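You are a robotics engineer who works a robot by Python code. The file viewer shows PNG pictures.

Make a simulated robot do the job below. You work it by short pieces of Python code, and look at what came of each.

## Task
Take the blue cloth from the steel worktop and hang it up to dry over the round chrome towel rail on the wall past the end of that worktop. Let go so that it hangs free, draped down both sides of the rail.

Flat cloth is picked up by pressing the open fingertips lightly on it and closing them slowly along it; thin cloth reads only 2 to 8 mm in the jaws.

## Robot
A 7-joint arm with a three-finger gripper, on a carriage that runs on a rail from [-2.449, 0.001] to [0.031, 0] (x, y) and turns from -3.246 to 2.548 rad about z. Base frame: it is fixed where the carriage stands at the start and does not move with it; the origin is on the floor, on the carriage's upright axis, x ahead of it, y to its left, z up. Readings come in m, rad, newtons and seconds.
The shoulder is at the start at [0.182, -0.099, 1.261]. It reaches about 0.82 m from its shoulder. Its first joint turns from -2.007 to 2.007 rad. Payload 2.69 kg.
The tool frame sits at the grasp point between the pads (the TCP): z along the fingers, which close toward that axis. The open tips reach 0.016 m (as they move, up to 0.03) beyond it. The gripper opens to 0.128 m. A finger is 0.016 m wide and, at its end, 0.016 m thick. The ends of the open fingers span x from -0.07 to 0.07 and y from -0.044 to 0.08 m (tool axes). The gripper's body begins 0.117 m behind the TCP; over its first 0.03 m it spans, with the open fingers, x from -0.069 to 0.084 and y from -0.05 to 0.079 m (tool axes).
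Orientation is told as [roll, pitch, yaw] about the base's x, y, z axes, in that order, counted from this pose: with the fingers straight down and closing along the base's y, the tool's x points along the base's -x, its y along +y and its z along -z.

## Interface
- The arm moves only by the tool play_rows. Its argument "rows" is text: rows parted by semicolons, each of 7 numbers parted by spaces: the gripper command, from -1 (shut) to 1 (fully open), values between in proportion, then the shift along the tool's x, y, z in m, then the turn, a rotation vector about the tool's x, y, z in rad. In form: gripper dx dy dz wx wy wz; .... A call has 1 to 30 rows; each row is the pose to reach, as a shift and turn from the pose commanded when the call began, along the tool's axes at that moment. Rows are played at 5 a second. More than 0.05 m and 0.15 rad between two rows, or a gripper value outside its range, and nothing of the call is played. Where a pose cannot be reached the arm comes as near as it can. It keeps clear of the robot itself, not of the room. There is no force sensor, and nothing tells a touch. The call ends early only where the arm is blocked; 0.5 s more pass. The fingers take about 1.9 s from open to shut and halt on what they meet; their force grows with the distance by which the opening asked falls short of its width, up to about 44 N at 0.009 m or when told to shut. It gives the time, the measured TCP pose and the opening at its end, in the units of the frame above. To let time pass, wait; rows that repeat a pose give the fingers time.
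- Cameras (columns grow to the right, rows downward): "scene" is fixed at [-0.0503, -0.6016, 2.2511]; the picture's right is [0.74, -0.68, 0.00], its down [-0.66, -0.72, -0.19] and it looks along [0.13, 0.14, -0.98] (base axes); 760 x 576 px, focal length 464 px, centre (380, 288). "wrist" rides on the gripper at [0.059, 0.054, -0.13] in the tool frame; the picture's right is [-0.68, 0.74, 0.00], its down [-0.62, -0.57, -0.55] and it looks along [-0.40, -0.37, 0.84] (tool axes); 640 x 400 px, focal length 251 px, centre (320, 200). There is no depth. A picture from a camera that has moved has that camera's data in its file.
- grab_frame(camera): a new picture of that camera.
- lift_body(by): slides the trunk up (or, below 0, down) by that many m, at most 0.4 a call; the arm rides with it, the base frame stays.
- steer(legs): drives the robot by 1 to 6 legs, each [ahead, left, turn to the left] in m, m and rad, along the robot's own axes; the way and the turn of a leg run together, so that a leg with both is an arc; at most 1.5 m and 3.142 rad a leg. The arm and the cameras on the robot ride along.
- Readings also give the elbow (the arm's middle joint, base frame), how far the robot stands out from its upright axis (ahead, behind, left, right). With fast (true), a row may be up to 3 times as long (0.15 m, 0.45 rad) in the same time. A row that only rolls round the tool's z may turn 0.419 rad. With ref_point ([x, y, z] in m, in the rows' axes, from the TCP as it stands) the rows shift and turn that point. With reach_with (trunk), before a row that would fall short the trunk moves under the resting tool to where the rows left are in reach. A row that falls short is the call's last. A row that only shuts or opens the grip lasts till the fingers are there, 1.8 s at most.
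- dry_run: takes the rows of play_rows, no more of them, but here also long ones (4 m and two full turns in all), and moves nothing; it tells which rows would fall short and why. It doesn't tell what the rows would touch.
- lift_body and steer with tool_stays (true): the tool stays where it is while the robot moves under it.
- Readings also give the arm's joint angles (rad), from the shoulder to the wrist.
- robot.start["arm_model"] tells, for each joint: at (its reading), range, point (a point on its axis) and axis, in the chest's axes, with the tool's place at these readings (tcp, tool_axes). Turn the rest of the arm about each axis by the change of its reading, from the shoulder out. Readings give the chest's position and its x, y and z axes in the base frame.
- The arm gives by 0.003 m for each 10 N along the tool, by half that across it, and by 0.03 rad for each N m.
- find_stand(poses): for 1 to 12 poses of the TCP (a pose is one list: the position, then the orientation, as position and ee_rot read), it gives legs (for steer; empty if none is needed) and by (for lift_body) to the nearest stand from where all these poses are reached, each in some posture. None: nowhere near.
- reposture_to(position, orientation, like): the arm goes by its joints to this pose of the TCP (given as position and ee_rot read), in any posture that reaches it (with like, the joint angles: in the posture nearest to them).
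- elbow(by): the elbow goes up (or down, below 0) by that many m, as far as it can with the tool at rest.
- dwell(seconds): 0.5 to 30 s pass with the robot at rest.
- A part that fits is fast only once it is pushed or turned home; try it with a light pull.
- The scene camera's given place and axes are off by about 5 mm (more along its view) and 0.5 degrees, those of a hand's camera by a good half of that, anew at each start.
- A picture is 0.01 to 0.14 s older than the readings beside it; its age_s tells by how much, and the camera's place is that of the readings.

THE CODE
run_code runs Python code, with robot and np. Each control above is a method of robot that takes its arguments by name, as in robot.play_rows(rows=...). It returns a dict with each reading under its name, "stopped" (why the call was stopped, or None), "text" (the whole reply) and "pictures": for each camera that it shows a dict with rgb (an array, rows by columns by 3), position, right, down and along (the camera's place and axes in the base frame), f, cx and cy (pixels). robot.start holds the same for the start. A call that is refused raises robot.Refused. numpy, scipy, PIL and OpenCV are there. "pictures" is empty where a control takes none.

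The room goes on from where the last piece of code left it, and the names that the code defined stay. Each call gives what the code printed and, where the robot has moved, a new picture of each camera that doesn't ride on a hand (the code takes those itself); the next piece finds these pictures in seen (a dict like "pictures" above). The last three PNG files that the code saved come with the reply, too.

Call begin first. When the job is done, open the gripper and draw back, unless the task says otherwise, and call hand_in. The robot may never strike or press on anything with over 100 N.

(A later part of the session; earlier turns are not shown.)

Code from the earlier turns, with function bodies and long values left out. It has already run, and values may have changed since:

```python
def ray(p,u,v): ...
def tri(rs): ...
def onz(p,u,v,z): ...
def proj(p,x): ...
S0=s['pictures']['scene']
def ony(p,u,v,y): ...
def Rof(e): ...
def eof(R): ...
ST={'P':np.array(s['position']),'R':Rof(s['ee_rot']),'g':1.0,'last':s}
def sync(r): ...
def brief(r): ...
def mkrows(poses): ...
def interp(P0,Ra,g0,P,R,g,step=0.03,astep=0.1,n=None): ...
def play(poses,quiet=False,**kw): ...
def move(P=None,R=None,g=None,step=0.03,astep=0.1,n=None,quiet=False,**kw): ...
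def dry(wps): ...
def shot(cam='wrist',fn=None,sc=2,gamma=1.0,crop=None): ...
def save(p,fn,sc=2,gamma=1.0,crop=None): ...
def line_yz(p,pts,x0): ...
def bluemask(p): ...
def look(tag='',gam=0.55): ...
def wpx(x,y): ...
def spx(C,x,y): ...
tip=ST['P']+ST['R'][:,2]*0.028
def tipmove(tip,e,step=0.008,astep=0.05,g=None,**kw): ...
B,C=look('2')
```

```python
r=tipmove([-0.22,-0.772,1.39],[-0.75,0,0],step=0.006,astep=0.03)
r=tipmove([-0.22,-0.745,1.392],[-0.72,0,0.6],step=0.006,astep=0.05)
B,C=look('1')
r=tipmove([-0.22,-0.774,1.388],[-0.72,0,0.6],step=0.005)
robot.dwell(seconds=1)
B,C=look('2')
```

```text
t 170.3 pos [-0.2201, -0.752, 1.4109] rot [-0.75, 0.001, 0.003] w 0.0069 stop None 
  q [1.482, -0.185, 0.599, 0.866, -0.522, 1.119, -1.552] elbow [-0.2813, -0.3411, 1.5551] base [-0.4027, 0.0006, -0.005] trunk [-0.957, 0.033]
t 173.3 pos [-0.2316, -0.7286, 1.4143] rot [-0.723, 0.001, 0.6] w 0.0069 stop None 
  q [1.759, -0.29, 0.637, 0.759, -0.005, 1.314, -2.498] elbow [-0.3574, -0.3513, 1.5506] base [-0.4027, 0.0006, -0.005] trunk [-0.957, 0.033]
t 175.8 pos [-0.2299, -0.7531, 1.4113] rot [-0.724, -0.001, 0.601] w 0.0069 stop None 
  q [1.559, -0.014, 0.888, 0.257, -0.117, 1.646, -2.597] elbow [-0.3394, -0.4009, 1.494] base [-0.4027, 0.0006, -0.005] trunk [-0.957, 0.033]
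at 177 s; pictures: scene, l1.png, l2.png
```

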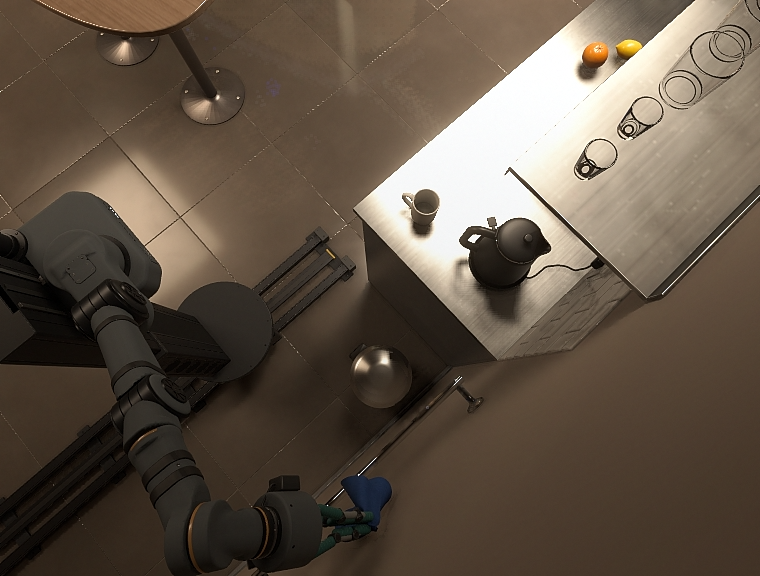

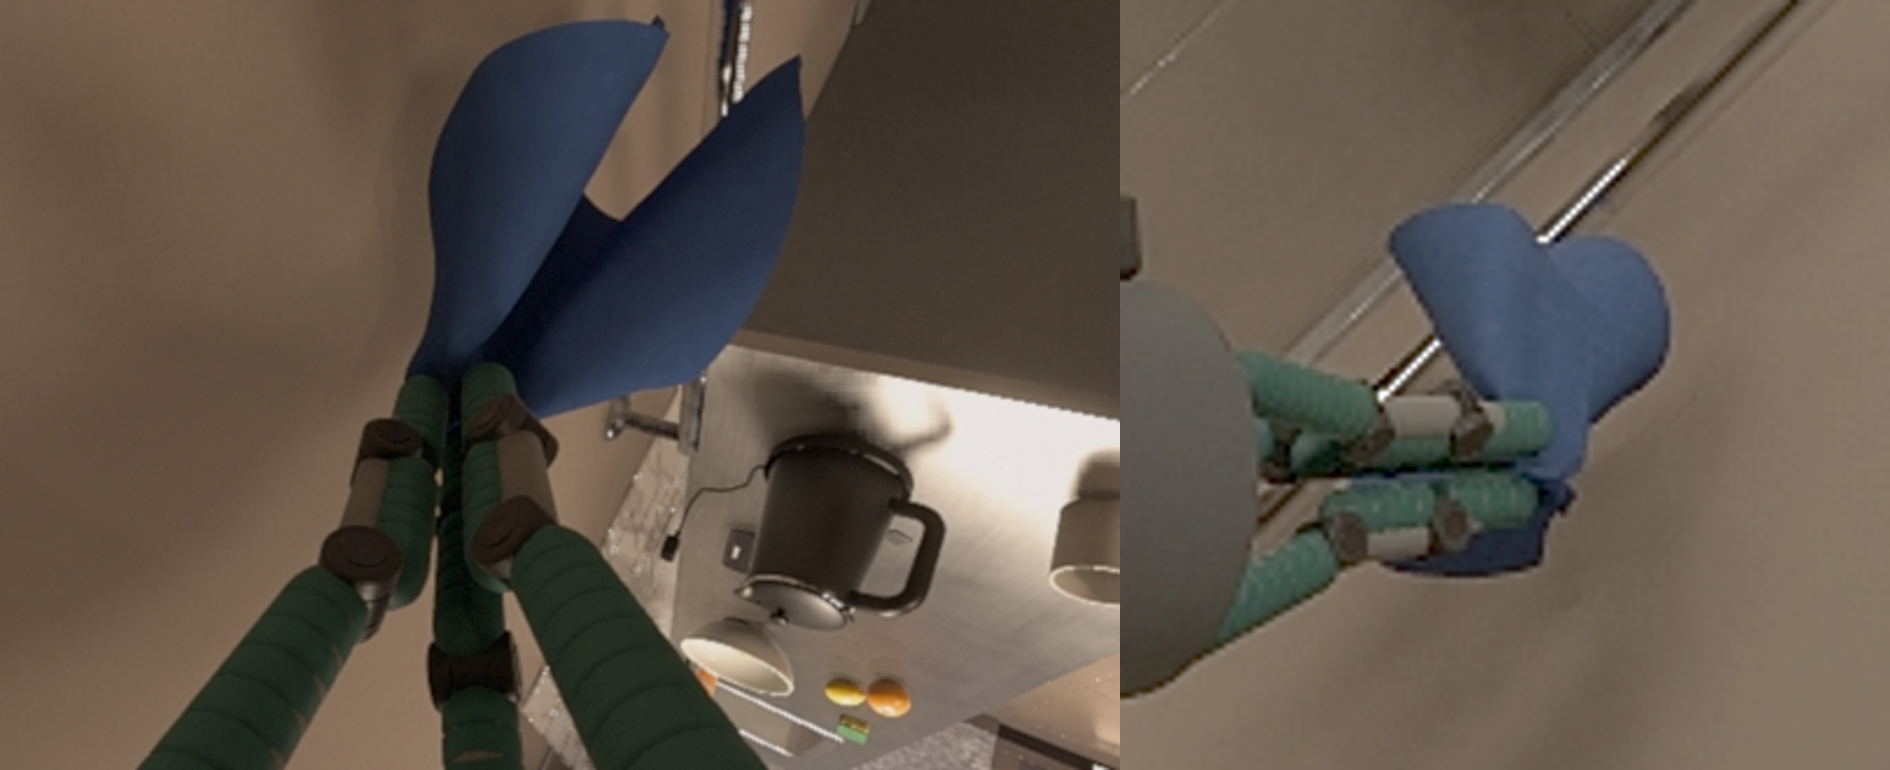

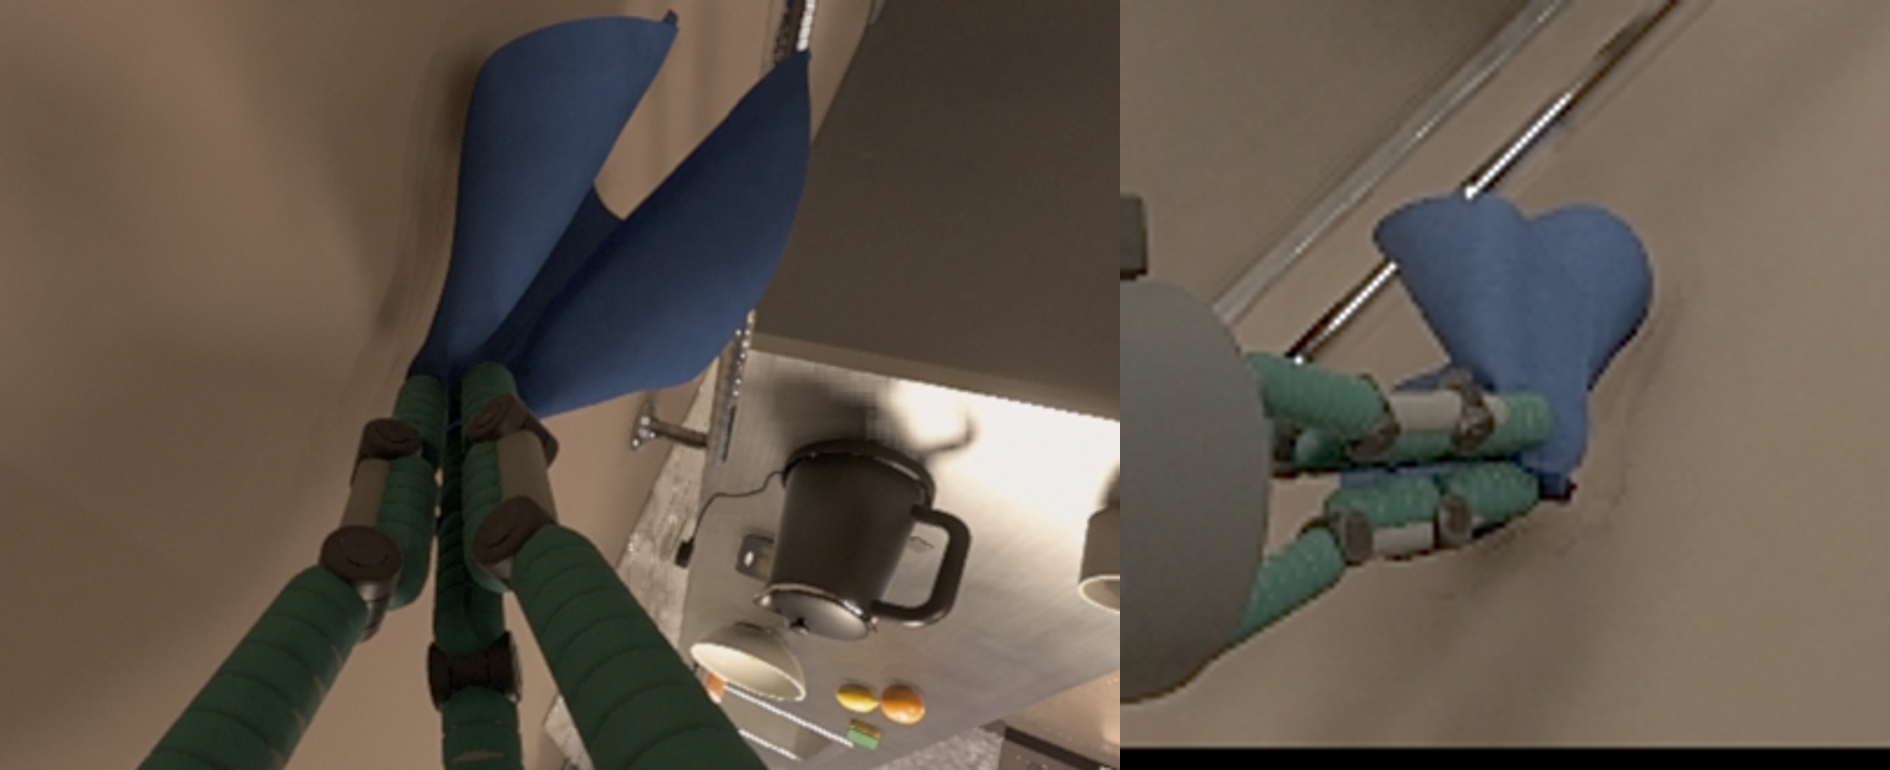

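```python
r=tipmove([-0.22,-0.755,1.392],[-0.75,0,0.1],step=0.006,astep=0.05,quiet=True)
r=tipmove([-0.22,-0.755,1.392],[-0.75,0,-0.4],step=0.006,astep=0.05)
r=tipmove([-0.22,-0.776,1.388],[-0.75,0,-0.4],step=0.005)
robot.dwell(seconds=1)
B,C=look('2')
```

```text
t 182.8 pos [-0.2136, -0.7303, 1.4142] rot [-0.747, 0.0, -0.406] w 0.0067 stop None 
  q [1.061, 0.201, 0.75, 0.56, -0.916, 1.492, -1.279] elbow [-0.2008, -0.3491, 1.5256] base [-0.4027, 0.0006, -0.005] trunk [-0.957, 0.033]
!! time_s: 184.0
position: [-0.2119, -0.7448, 1.4091]
ee_rot: [-0.75, -0.002, -0.402]
grip_width: 0.0067
joint angles: [1.19, 0.033, 0.883, 0.304, -0.984, 1.648, -1.372]
elbow: [-0.2046, -0.3763, 1.4932]
out of reach, approached as far as the arm can: row 4 (row 4: the arm is stretched; short by 0.003 m and 0.0 rad)
joints allow a turn about the tool's z of: [4.363, -1.571]
trunk travel left (down, up): [-0.957, 0.033]
robot x, y, heading: [-0.4027, 0.0006, -0.005]
stands out: [0.647, 2.254, 0.228, 0.776]
chest position: [-0.4043, -0.0002, 1.3394]
chest axes: [[1.0, -0.005, -0.0001], [0.005, 1.0, 0.0001], [0.0001, -0.0001, 1.0]]
at 185 s; pictures: scene, l2.png
```

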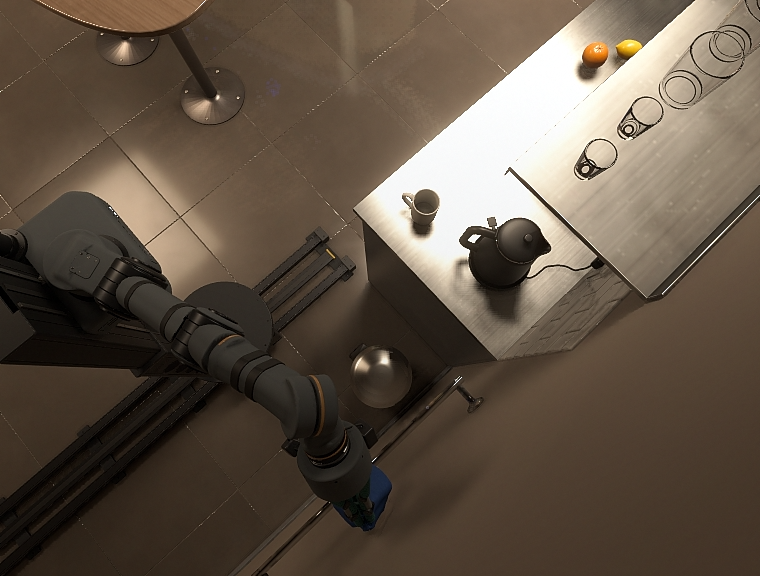

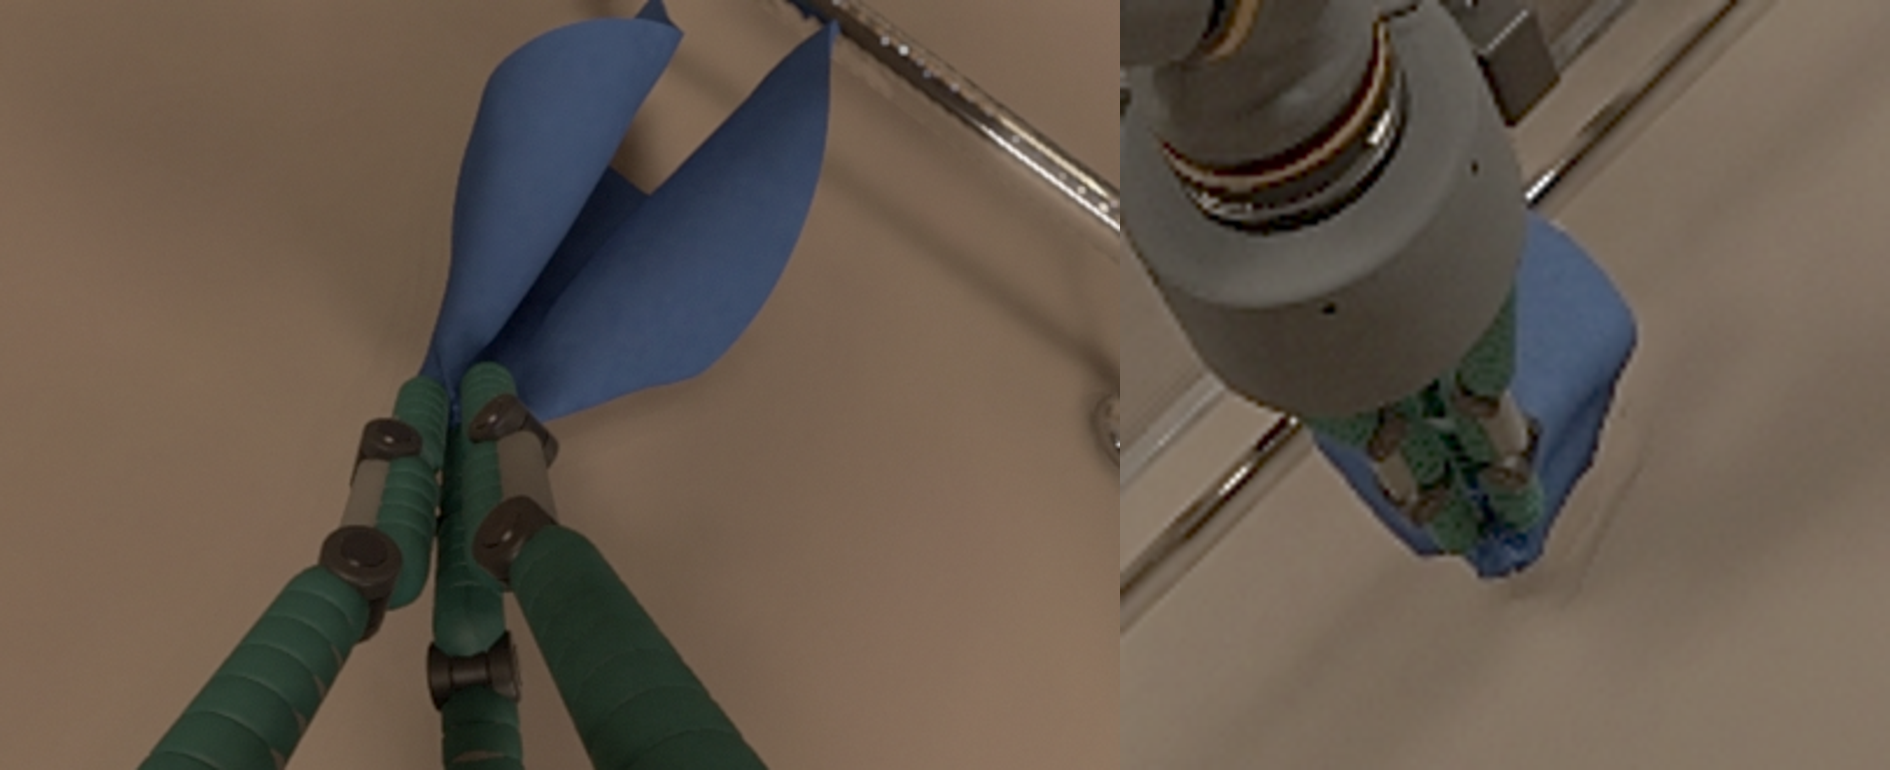

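```python
def atdist(B,xy,L):
    tip=np.array(ST['last']['position'])+Rof(ST['last']['ee_rot'])[:,2]*0.028
    o,d=ray(B,*wpx(*xy));b=d@(o-tip);c=(o-tip)@(o-tip)-L*L
    return o+d*(-b+np.sqrt(b*b-c))
print('R',atdist(B,(836,22),0.185),atdist(B,(836,22),0.195),'L',atdist(B,(660,-5),0.185),'Lridge',atdist(B,(683,33),0.15))
for z in (0.74,1.05): print('table',[onz(S0,u,v,z) for u,v in ((60,12),(130,36),(180,28),(212,2))])
print('feet',onz(S0,212,95,0),onz(S0,127,42,0))
print('column',onz(S0,113,150,1.45),onz(S0,183,225,1.45))
```

```text
R [-0.1865 -0.718   1.212 ] [-0.1852 -0.7231  1.2007] L [-0.2449 -0.7453  1.2062] Lridge [-0.2281 -0.7306  1.2423]
table [array([-0.0189,  1.2128,  0.74  ]), array([0.1133, 0.9513, 0.74  ]), array([0.2713, 0.8524, 0.74  ]), array([0.4298, 0.8598, 0.74  ])]
table [array([-0.0253,  0.8406,  1.05  ]), array([0.0797, 0.6327, 1.05  ]), array([0.2053, 0.5541, 1.05  ]), array([0.3313, 0.56  , 1.05  ])]
feet [0.301  1.1193 0.    ] [0.1585 1.6924 0.    ]
column [-0.1331  0.0467  1.45  ] [-0.1273 -0.1584  1.45  ]
at 185 s; pictures: none, as the robot has not moved
```

```python
r=tipmove([-0.22,-0.69,1.39],[-0.75,0,-0.2],step=0.008,astep=0.05)
r=robot.steer(legs=[[0.05,0,0],[0,0,-1.0]],tool_stays=True);sync(r);brief(r)
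r=robot.lift_body(by=0.025,tool_stays=True);sync(r);brief(r)
B,C=look('2')
```

```text
t 187.8 pos [-0.2192, -0.6701, 1.4124] rot [-0.748, -0.004, -0.198] w 0.0072 stop None 
  q [1.482, -0.347, 0.323, 1.33, -0.813, 1.068, -1.026] elbow [-0.2794, -0.2703, 1.6006] base [-0.4027, 0.0006, -0.005] trunk [-0.957, 0.033]
t 197.5 pos [-0.2151, -0.6701, 1.4119] rot [-0.75, 0.0, -0.189] w 0.0072 stop None 
  q [0.782, -0.778, 0.211, 1.497, -0.916, 1.098, -0.864] elbow [-0.3057, -0.2817, 1.6128] base [-0.3581, 0.0004, -1.005] trunk [-0.957, 0.033]
t 198.6 pos [-0.2149, -0.6706, 1.4118] rot [-0.75, 0.0, -0.189] w 0.0072 stop None 
  q [0.801, -0.803, 0.222, 1.576, -0.937, 1.014, -0.761] elbow [-0.3054, -0.2863, 1.637] base [-0.3581, 0.0004, -1.005] trunk [-0.982, 0.008]
at 199 s; pictures: scene, l2.png
```

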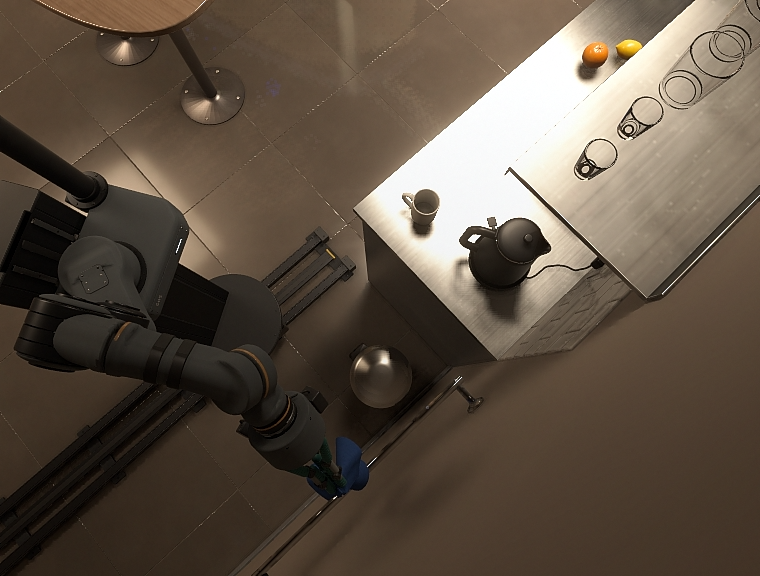

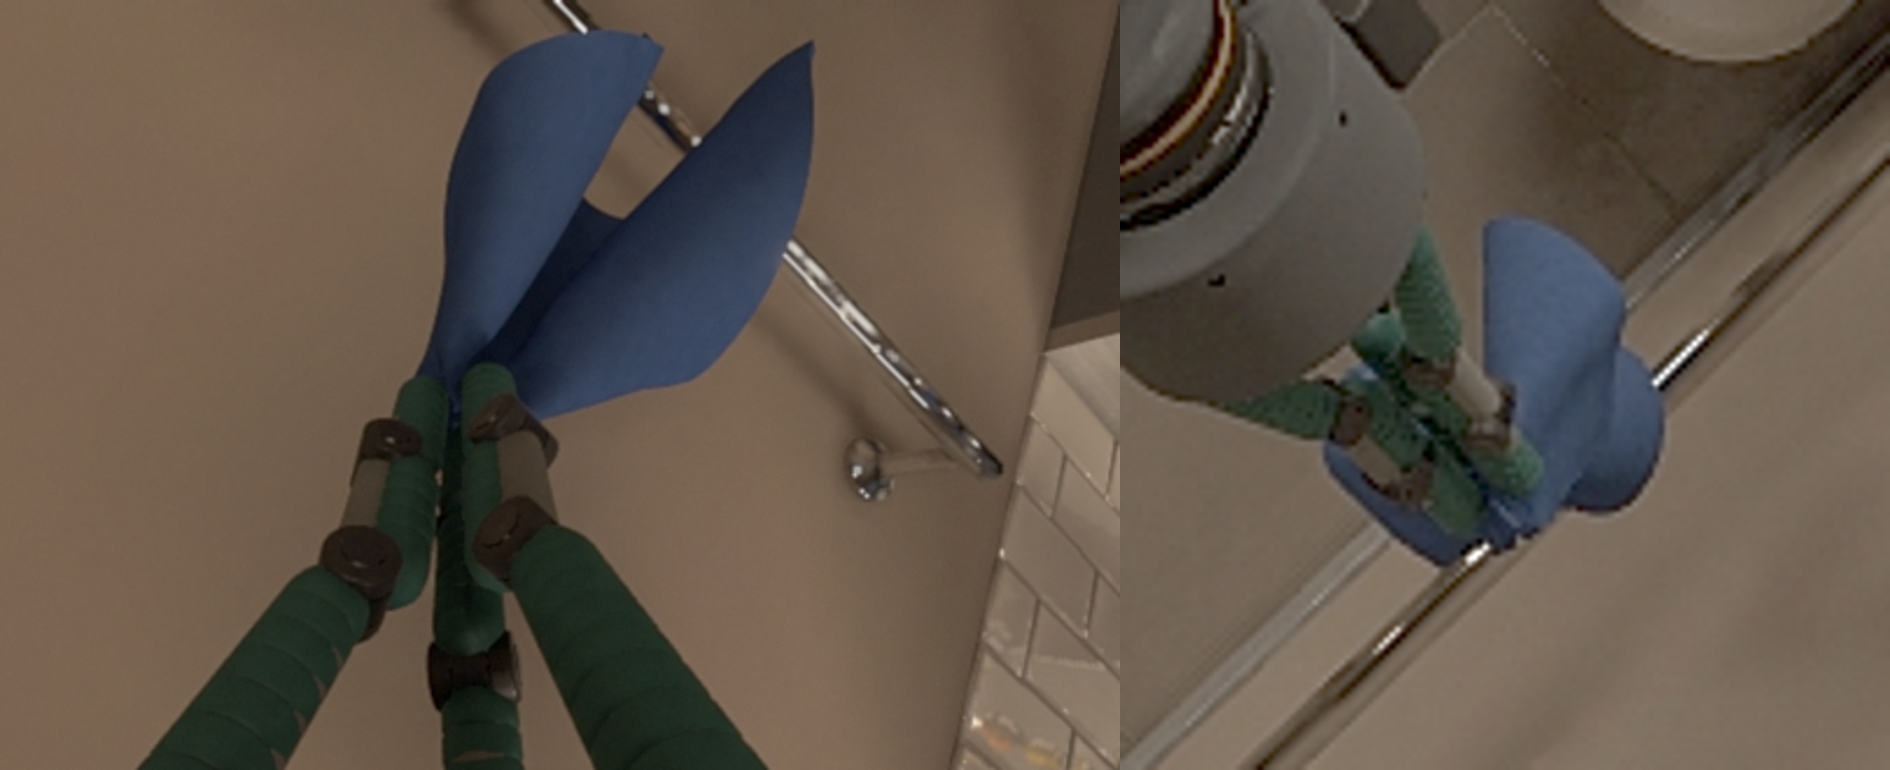

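```python
r=tipmove([-0.22,-0.74,1.392],[-0.8,0,-0.75],step=0.008,astep=0.05)
r=tipmove([-0.22,-0.776,1.388],[-0.8,0,-0.75],step=0.005)
robot.dwell(seconds=1)
B,C=look('2')
```

```text
t 201.7 pos [-0.2059, -0.7244, 1.413] rot [-0.795, 0.001, -0.753] w 0.0069 stop None 
  q [0.387, -0.36, 0.66, 0.895, -1.276, 1.662, -0.709] elbow [-0.1928, -0.3793, 1.57] base [-0.358, 0.0004, -1.005] trunk [-0.982, 0.008]
t 203.7 pos [-0.2069, -0.761, 1.4073] rot [-0.798, 0.002, -0.751] w 0.0069 stop None 
  q [0.262, -0.152, 0.853, 0.532, -1.279, 1.749, -0.927] elbow [-0.1716, -0.4138, 1.5264] base [-0.3581, 0.0004, -1.005] trunk [-0.982, 0.008]
at 205 s; pictures: scene, l2.png
```

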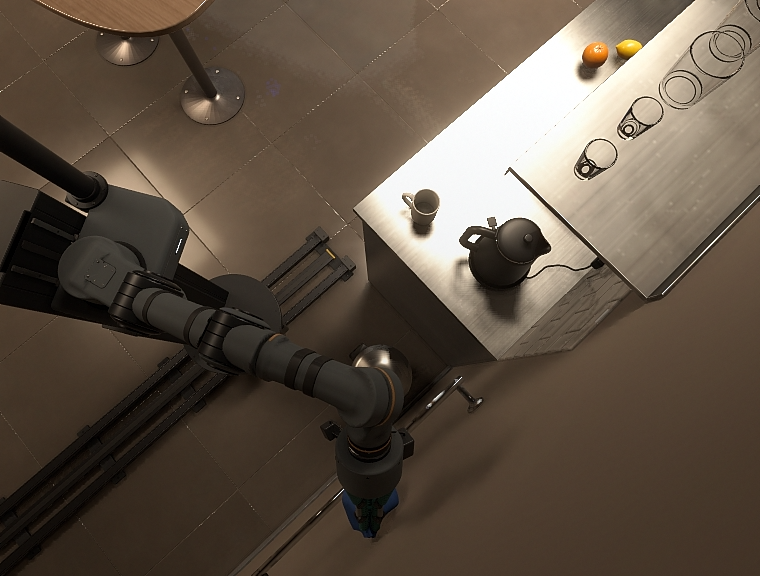

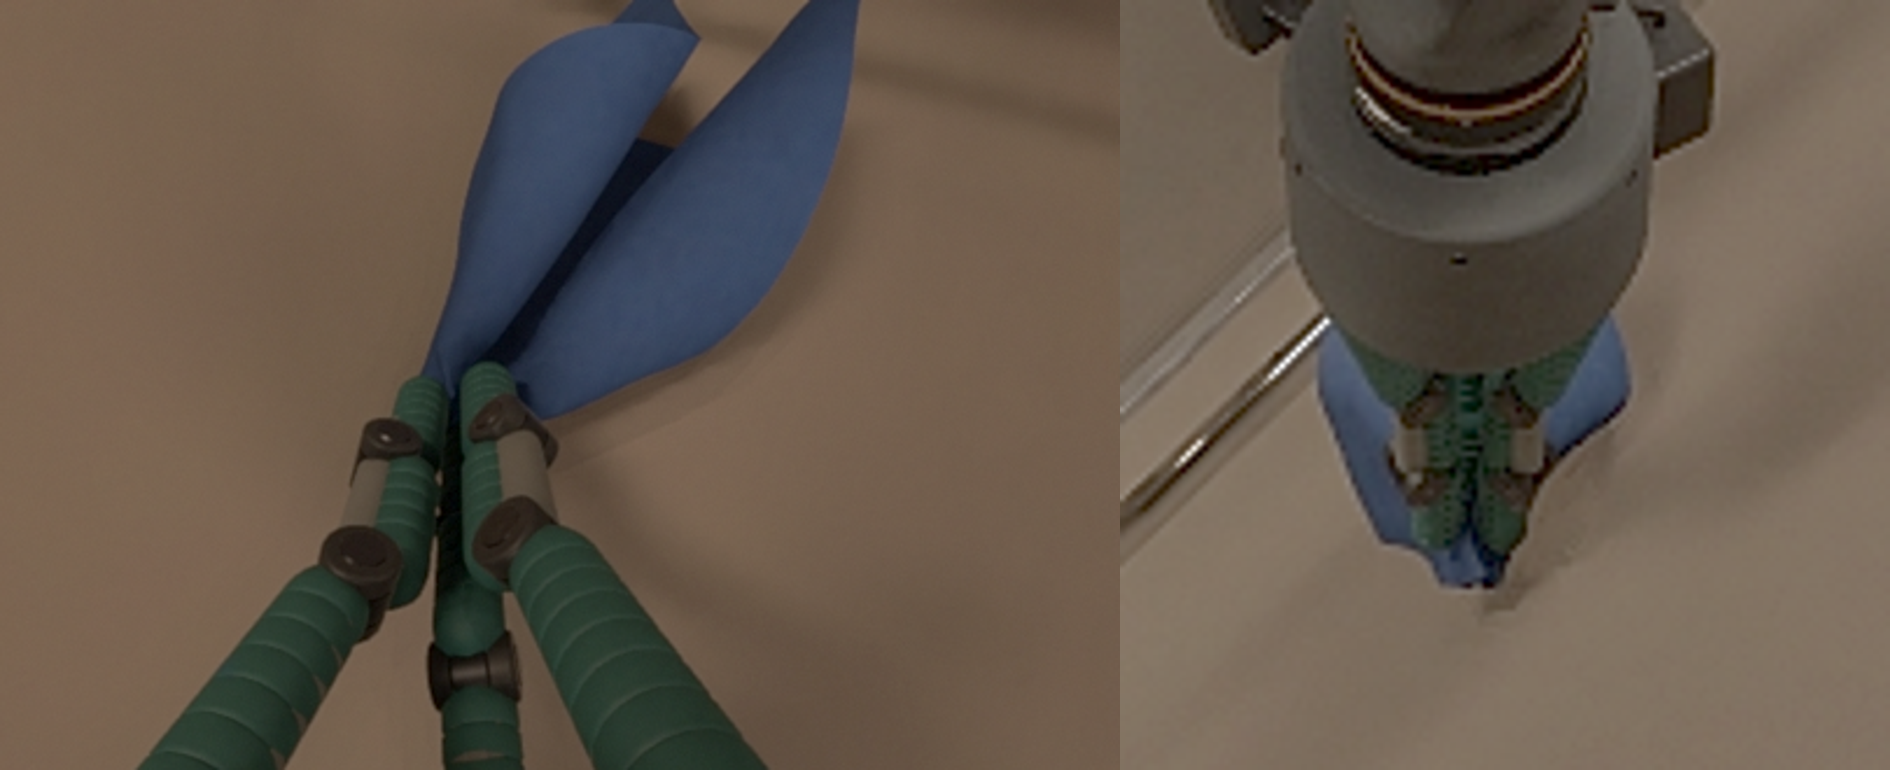

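```python
print('R',atdist(B,(855,-35),0.185),'L',atdist(B,(665,-20),0.185),'Lridge',atdist(B,(700,37),0.15))
r=tipmove([-0.22,-0.776,1.36],[-0.72,0,-0.75],step=0.004,astep=0.02)
B,C=look('1')
r=tipmove([-0.22,-0.776,1.335],[-0.72,0,-0.75],step=0.004,astep=0.02)
B,C=look('2')
```

```text
R [-0.1831 -0.7344  1.2114] L [-0.2447 -0.7518  1.2059] Lridge [-0.2177 -0.748   1.2403]
t 208.0 pos [-0.2092, -0.7634, 1.3816] rot [-0.725, 0.0, -0.752] w 0.0074 stop None 
  q [0.286, -0.15, 0.892, 0.511, -1.204, 1.744, -0.937] elbow [-0.1773, -0.4245, 1.5203] base [-0.3581, 0.0004, -1.005] trunk [-0.982, 0.008]
t 210.7 pos [-0.2071, -0.7618, 1.3566] rot [-0.718, -0.001, -0.75] w 0.0074 stop None 
  q [0.375, -0.267, 0.859, 0.684, -1.168, 1.625, -0.778] elbow [-0.1846, -0.4193, 1.5256] base [-0.3581, 0.0004, -1.005] trunk [-0.982, 0.008]
at 211 s; pictures: scene, l1.png, l2.png
```

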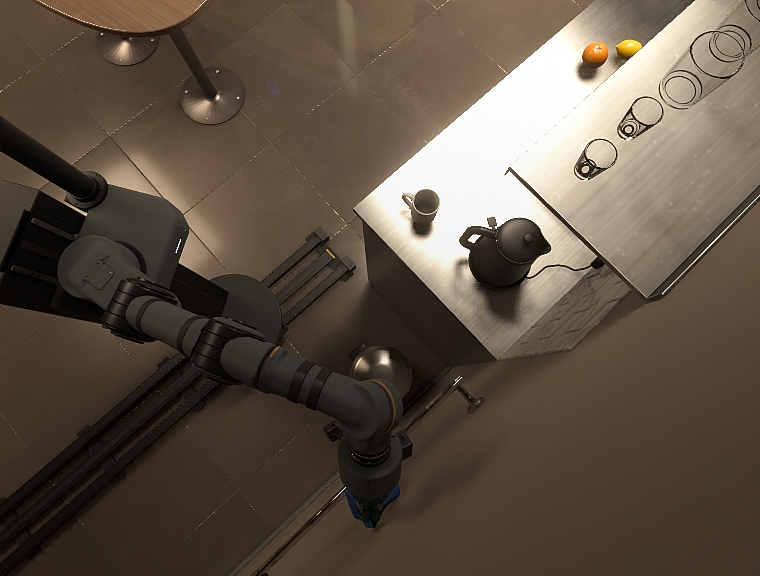

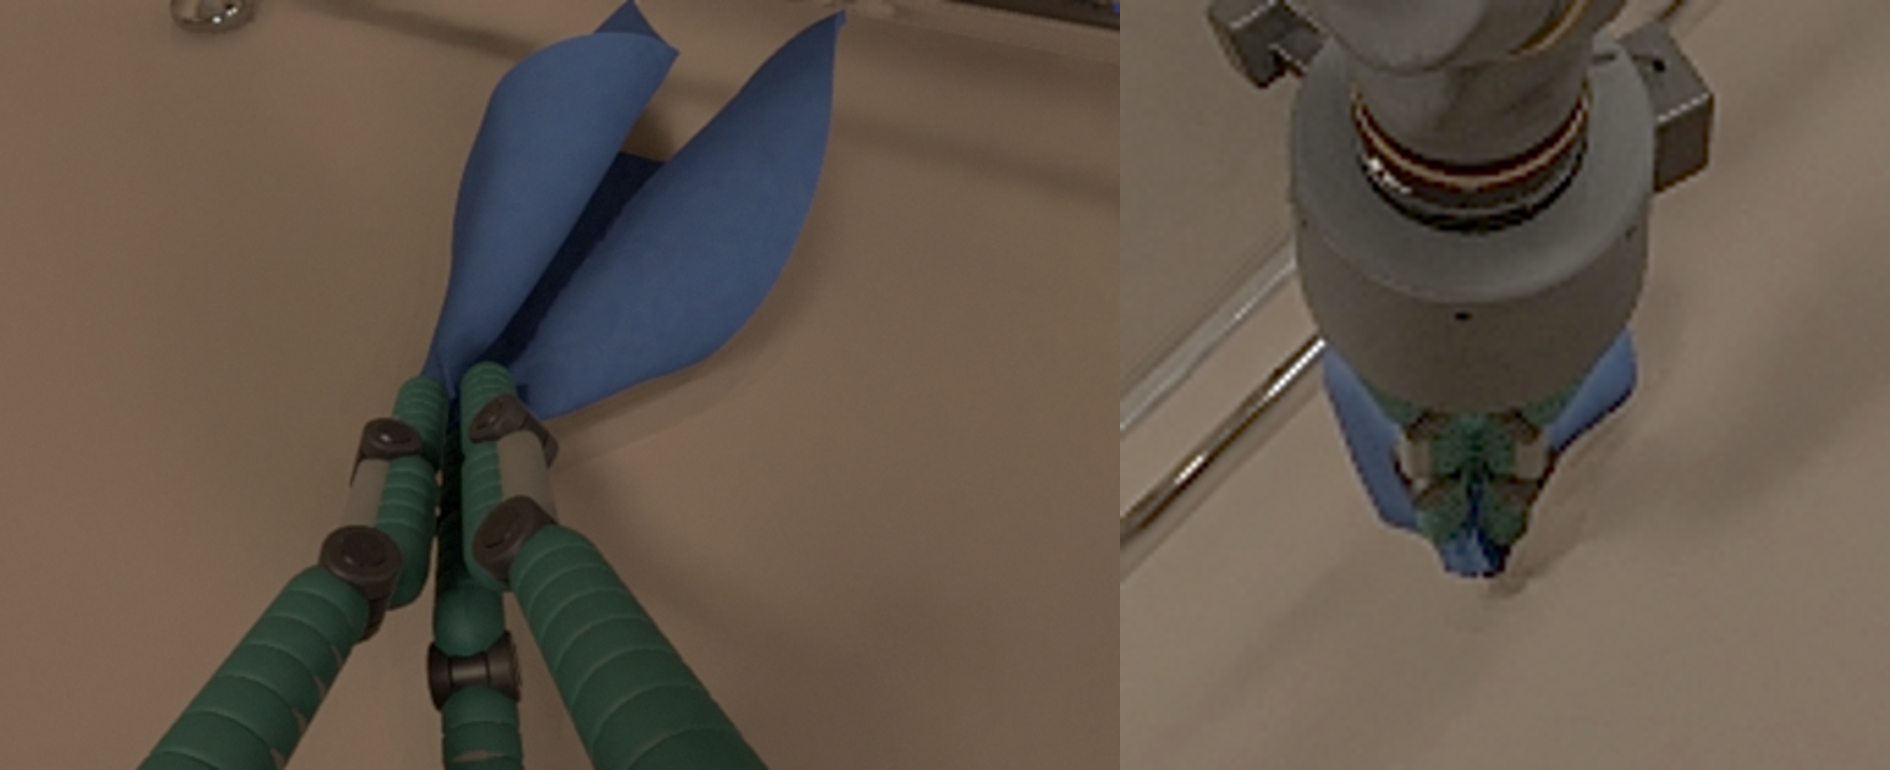

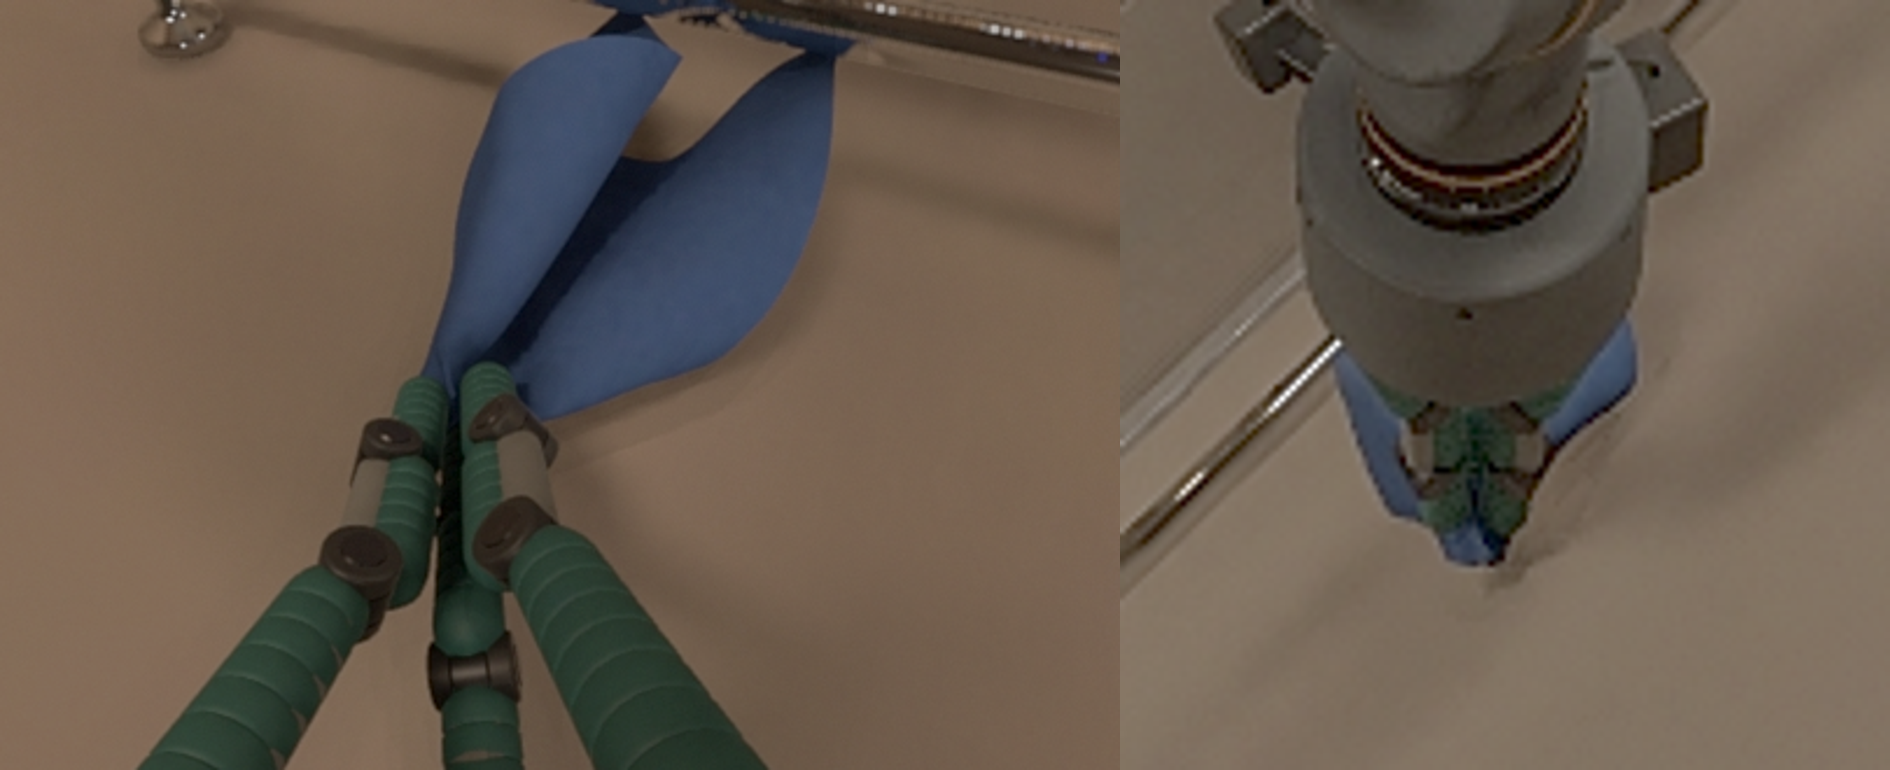

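```python
r=tipmove([-0.22,-0.776,1.305],[-0.72,0,-0.75],step=0.004,astep=0.02)
B,C=look('1')
r=tipmove([-0.22,-0.772,1.28],[-0.72,0,-0.6],step=0.004,astep=0.03)
B,C=look('2')
```

```text
t 212.9 pos [-0.2072, -0.7627, 1.3261] rot [-0.718, 0.0, -0.75] w 0.0074 stop None 
  q [0.436, -0.349, 0.864, 0.801, -1.148, 1.52, -0.641] elbow [-0.1904, -0.4216, 1.5254] base [-0.3581, 0.0004, -1.005] trunk [-0.982, 0.008]
t 214.9 pos [-0.2072, -0.7574, 1.3011] rot [-0.714, -0.004, -0.602] w 0.0074 stop None 
  q [0.618, -0.564, 0.768, 1.1, -1.086, 1.234, -0.483] elbow [-0.2197, -0.4032, 1.5469] base [-0.3581, 0.0004, -1.005] trunk [-0.982, 0.008]
at 215 s; pictures: scene, l1.png, l2.png
```

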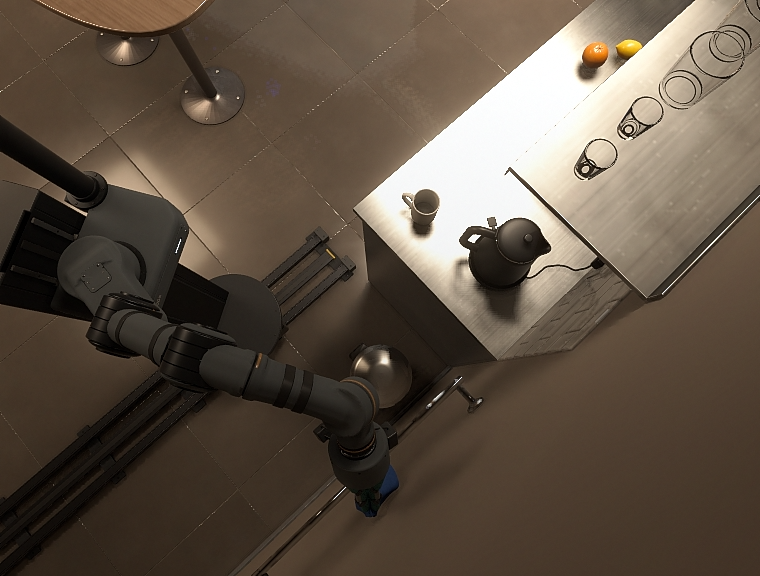

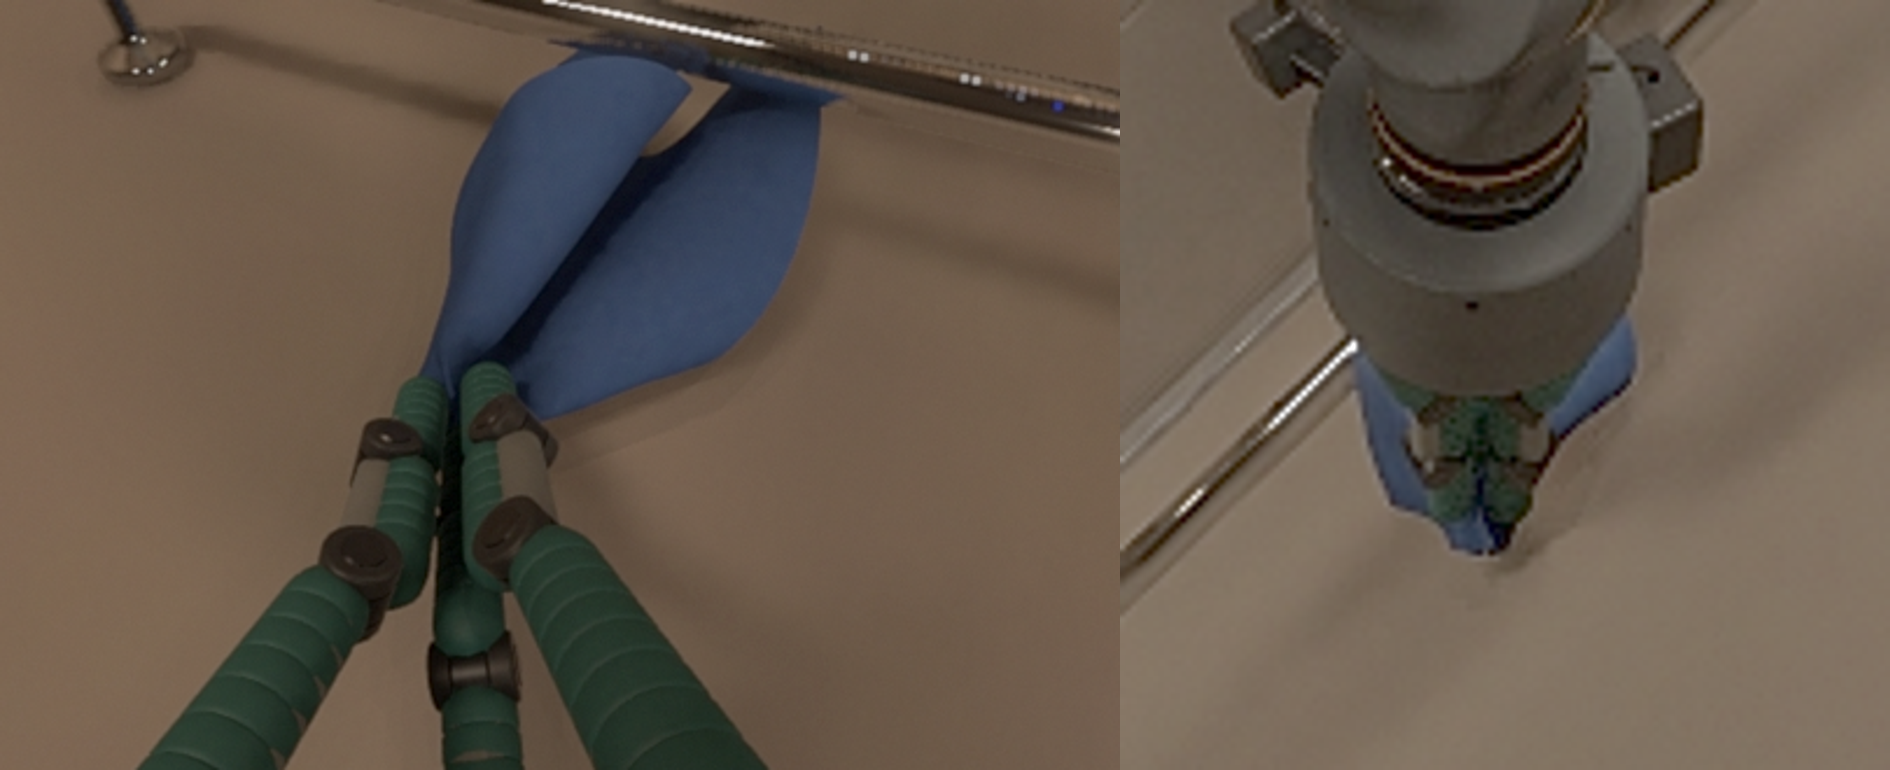

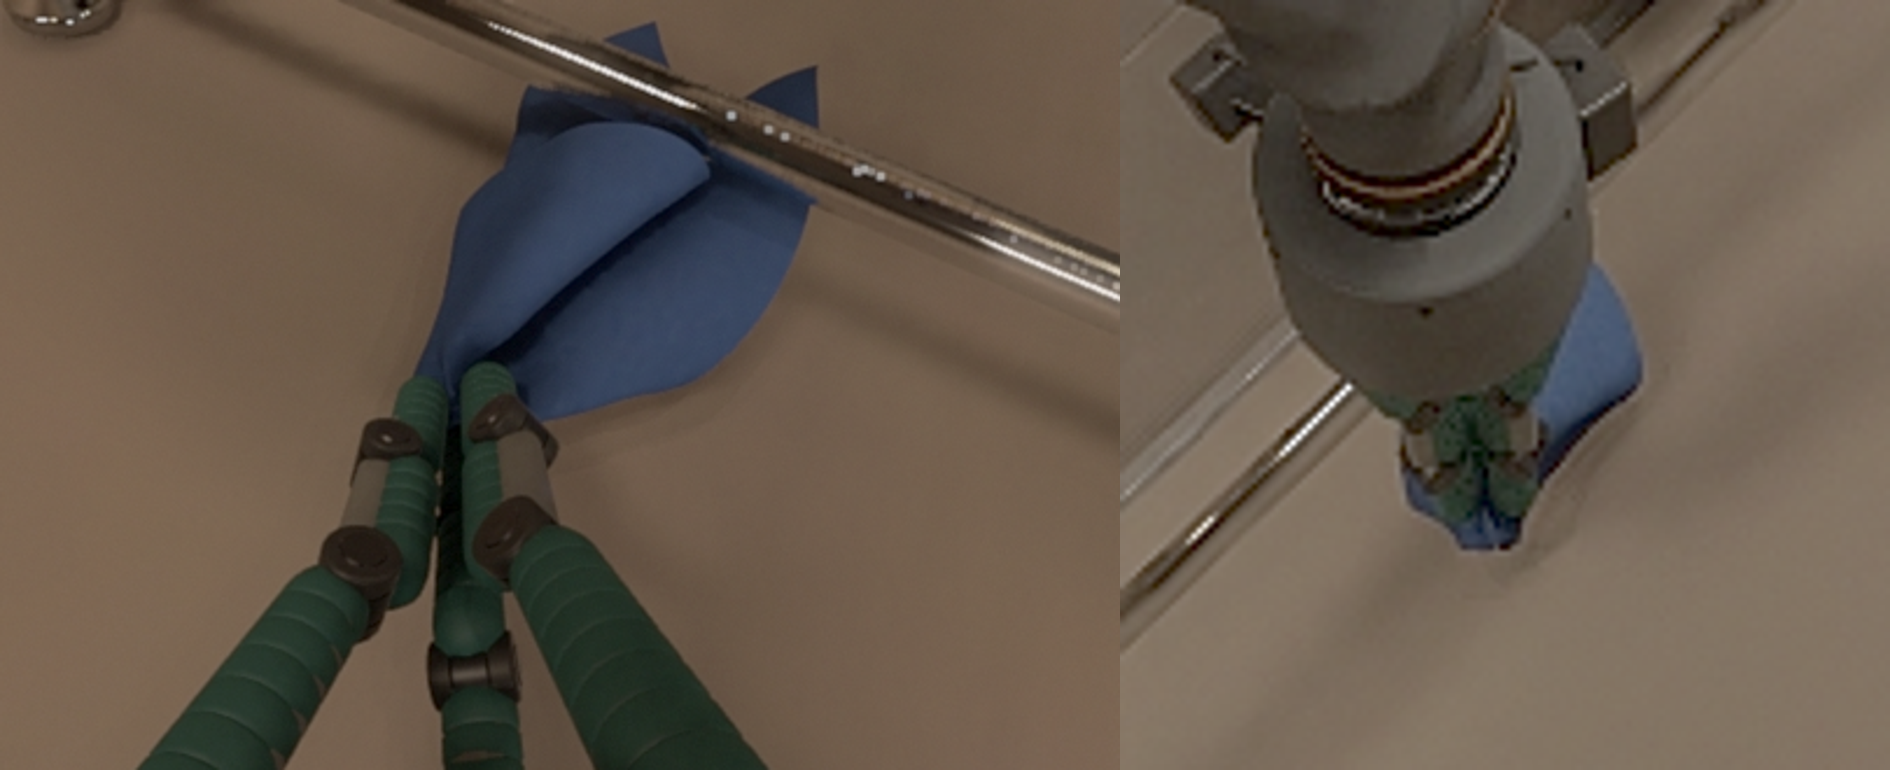

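```python
r=tipmove([-0.205,-0.772,1.285],[-0.72,0,-0.2],step=0.004,astep=0.04)
B,C=look('1')
r=tipmove([-0.18,-0.770,1.285],[-0.72,0,0.15],step=0.004,astep=0.04)
B,C=look('2')
```

```text
t 217.4 pos [-0.2032, -0.7533, 1.3053] rot [-0.714, -0.002, -0.203] w 0.0068 stop None 
  q [0.827, -0.745, 0.609, 1.382, -0.923, 0.805, -0.634] elbow [-0.2747, -0.3741, 1.5804] base [-0.3581, 0.0004, -1.005] trunk [-0.982, 0.008]
t 219.7 pos [-0.1834, -0.7513, 1.3053] rot [-0.722, 0.004, 0.144] w 0.0068 stop None 
  q [0.932, -0.791, 0.567, 1.464, -0.579, 0.52, -1.079] elbow [-0.301, -0.3636, 1.5878] base [-0.3581, 0.0004, -1.005] trunk [-0.982, 0.008]
at 220 s; pictures: scene, l1.png, l2.png
```

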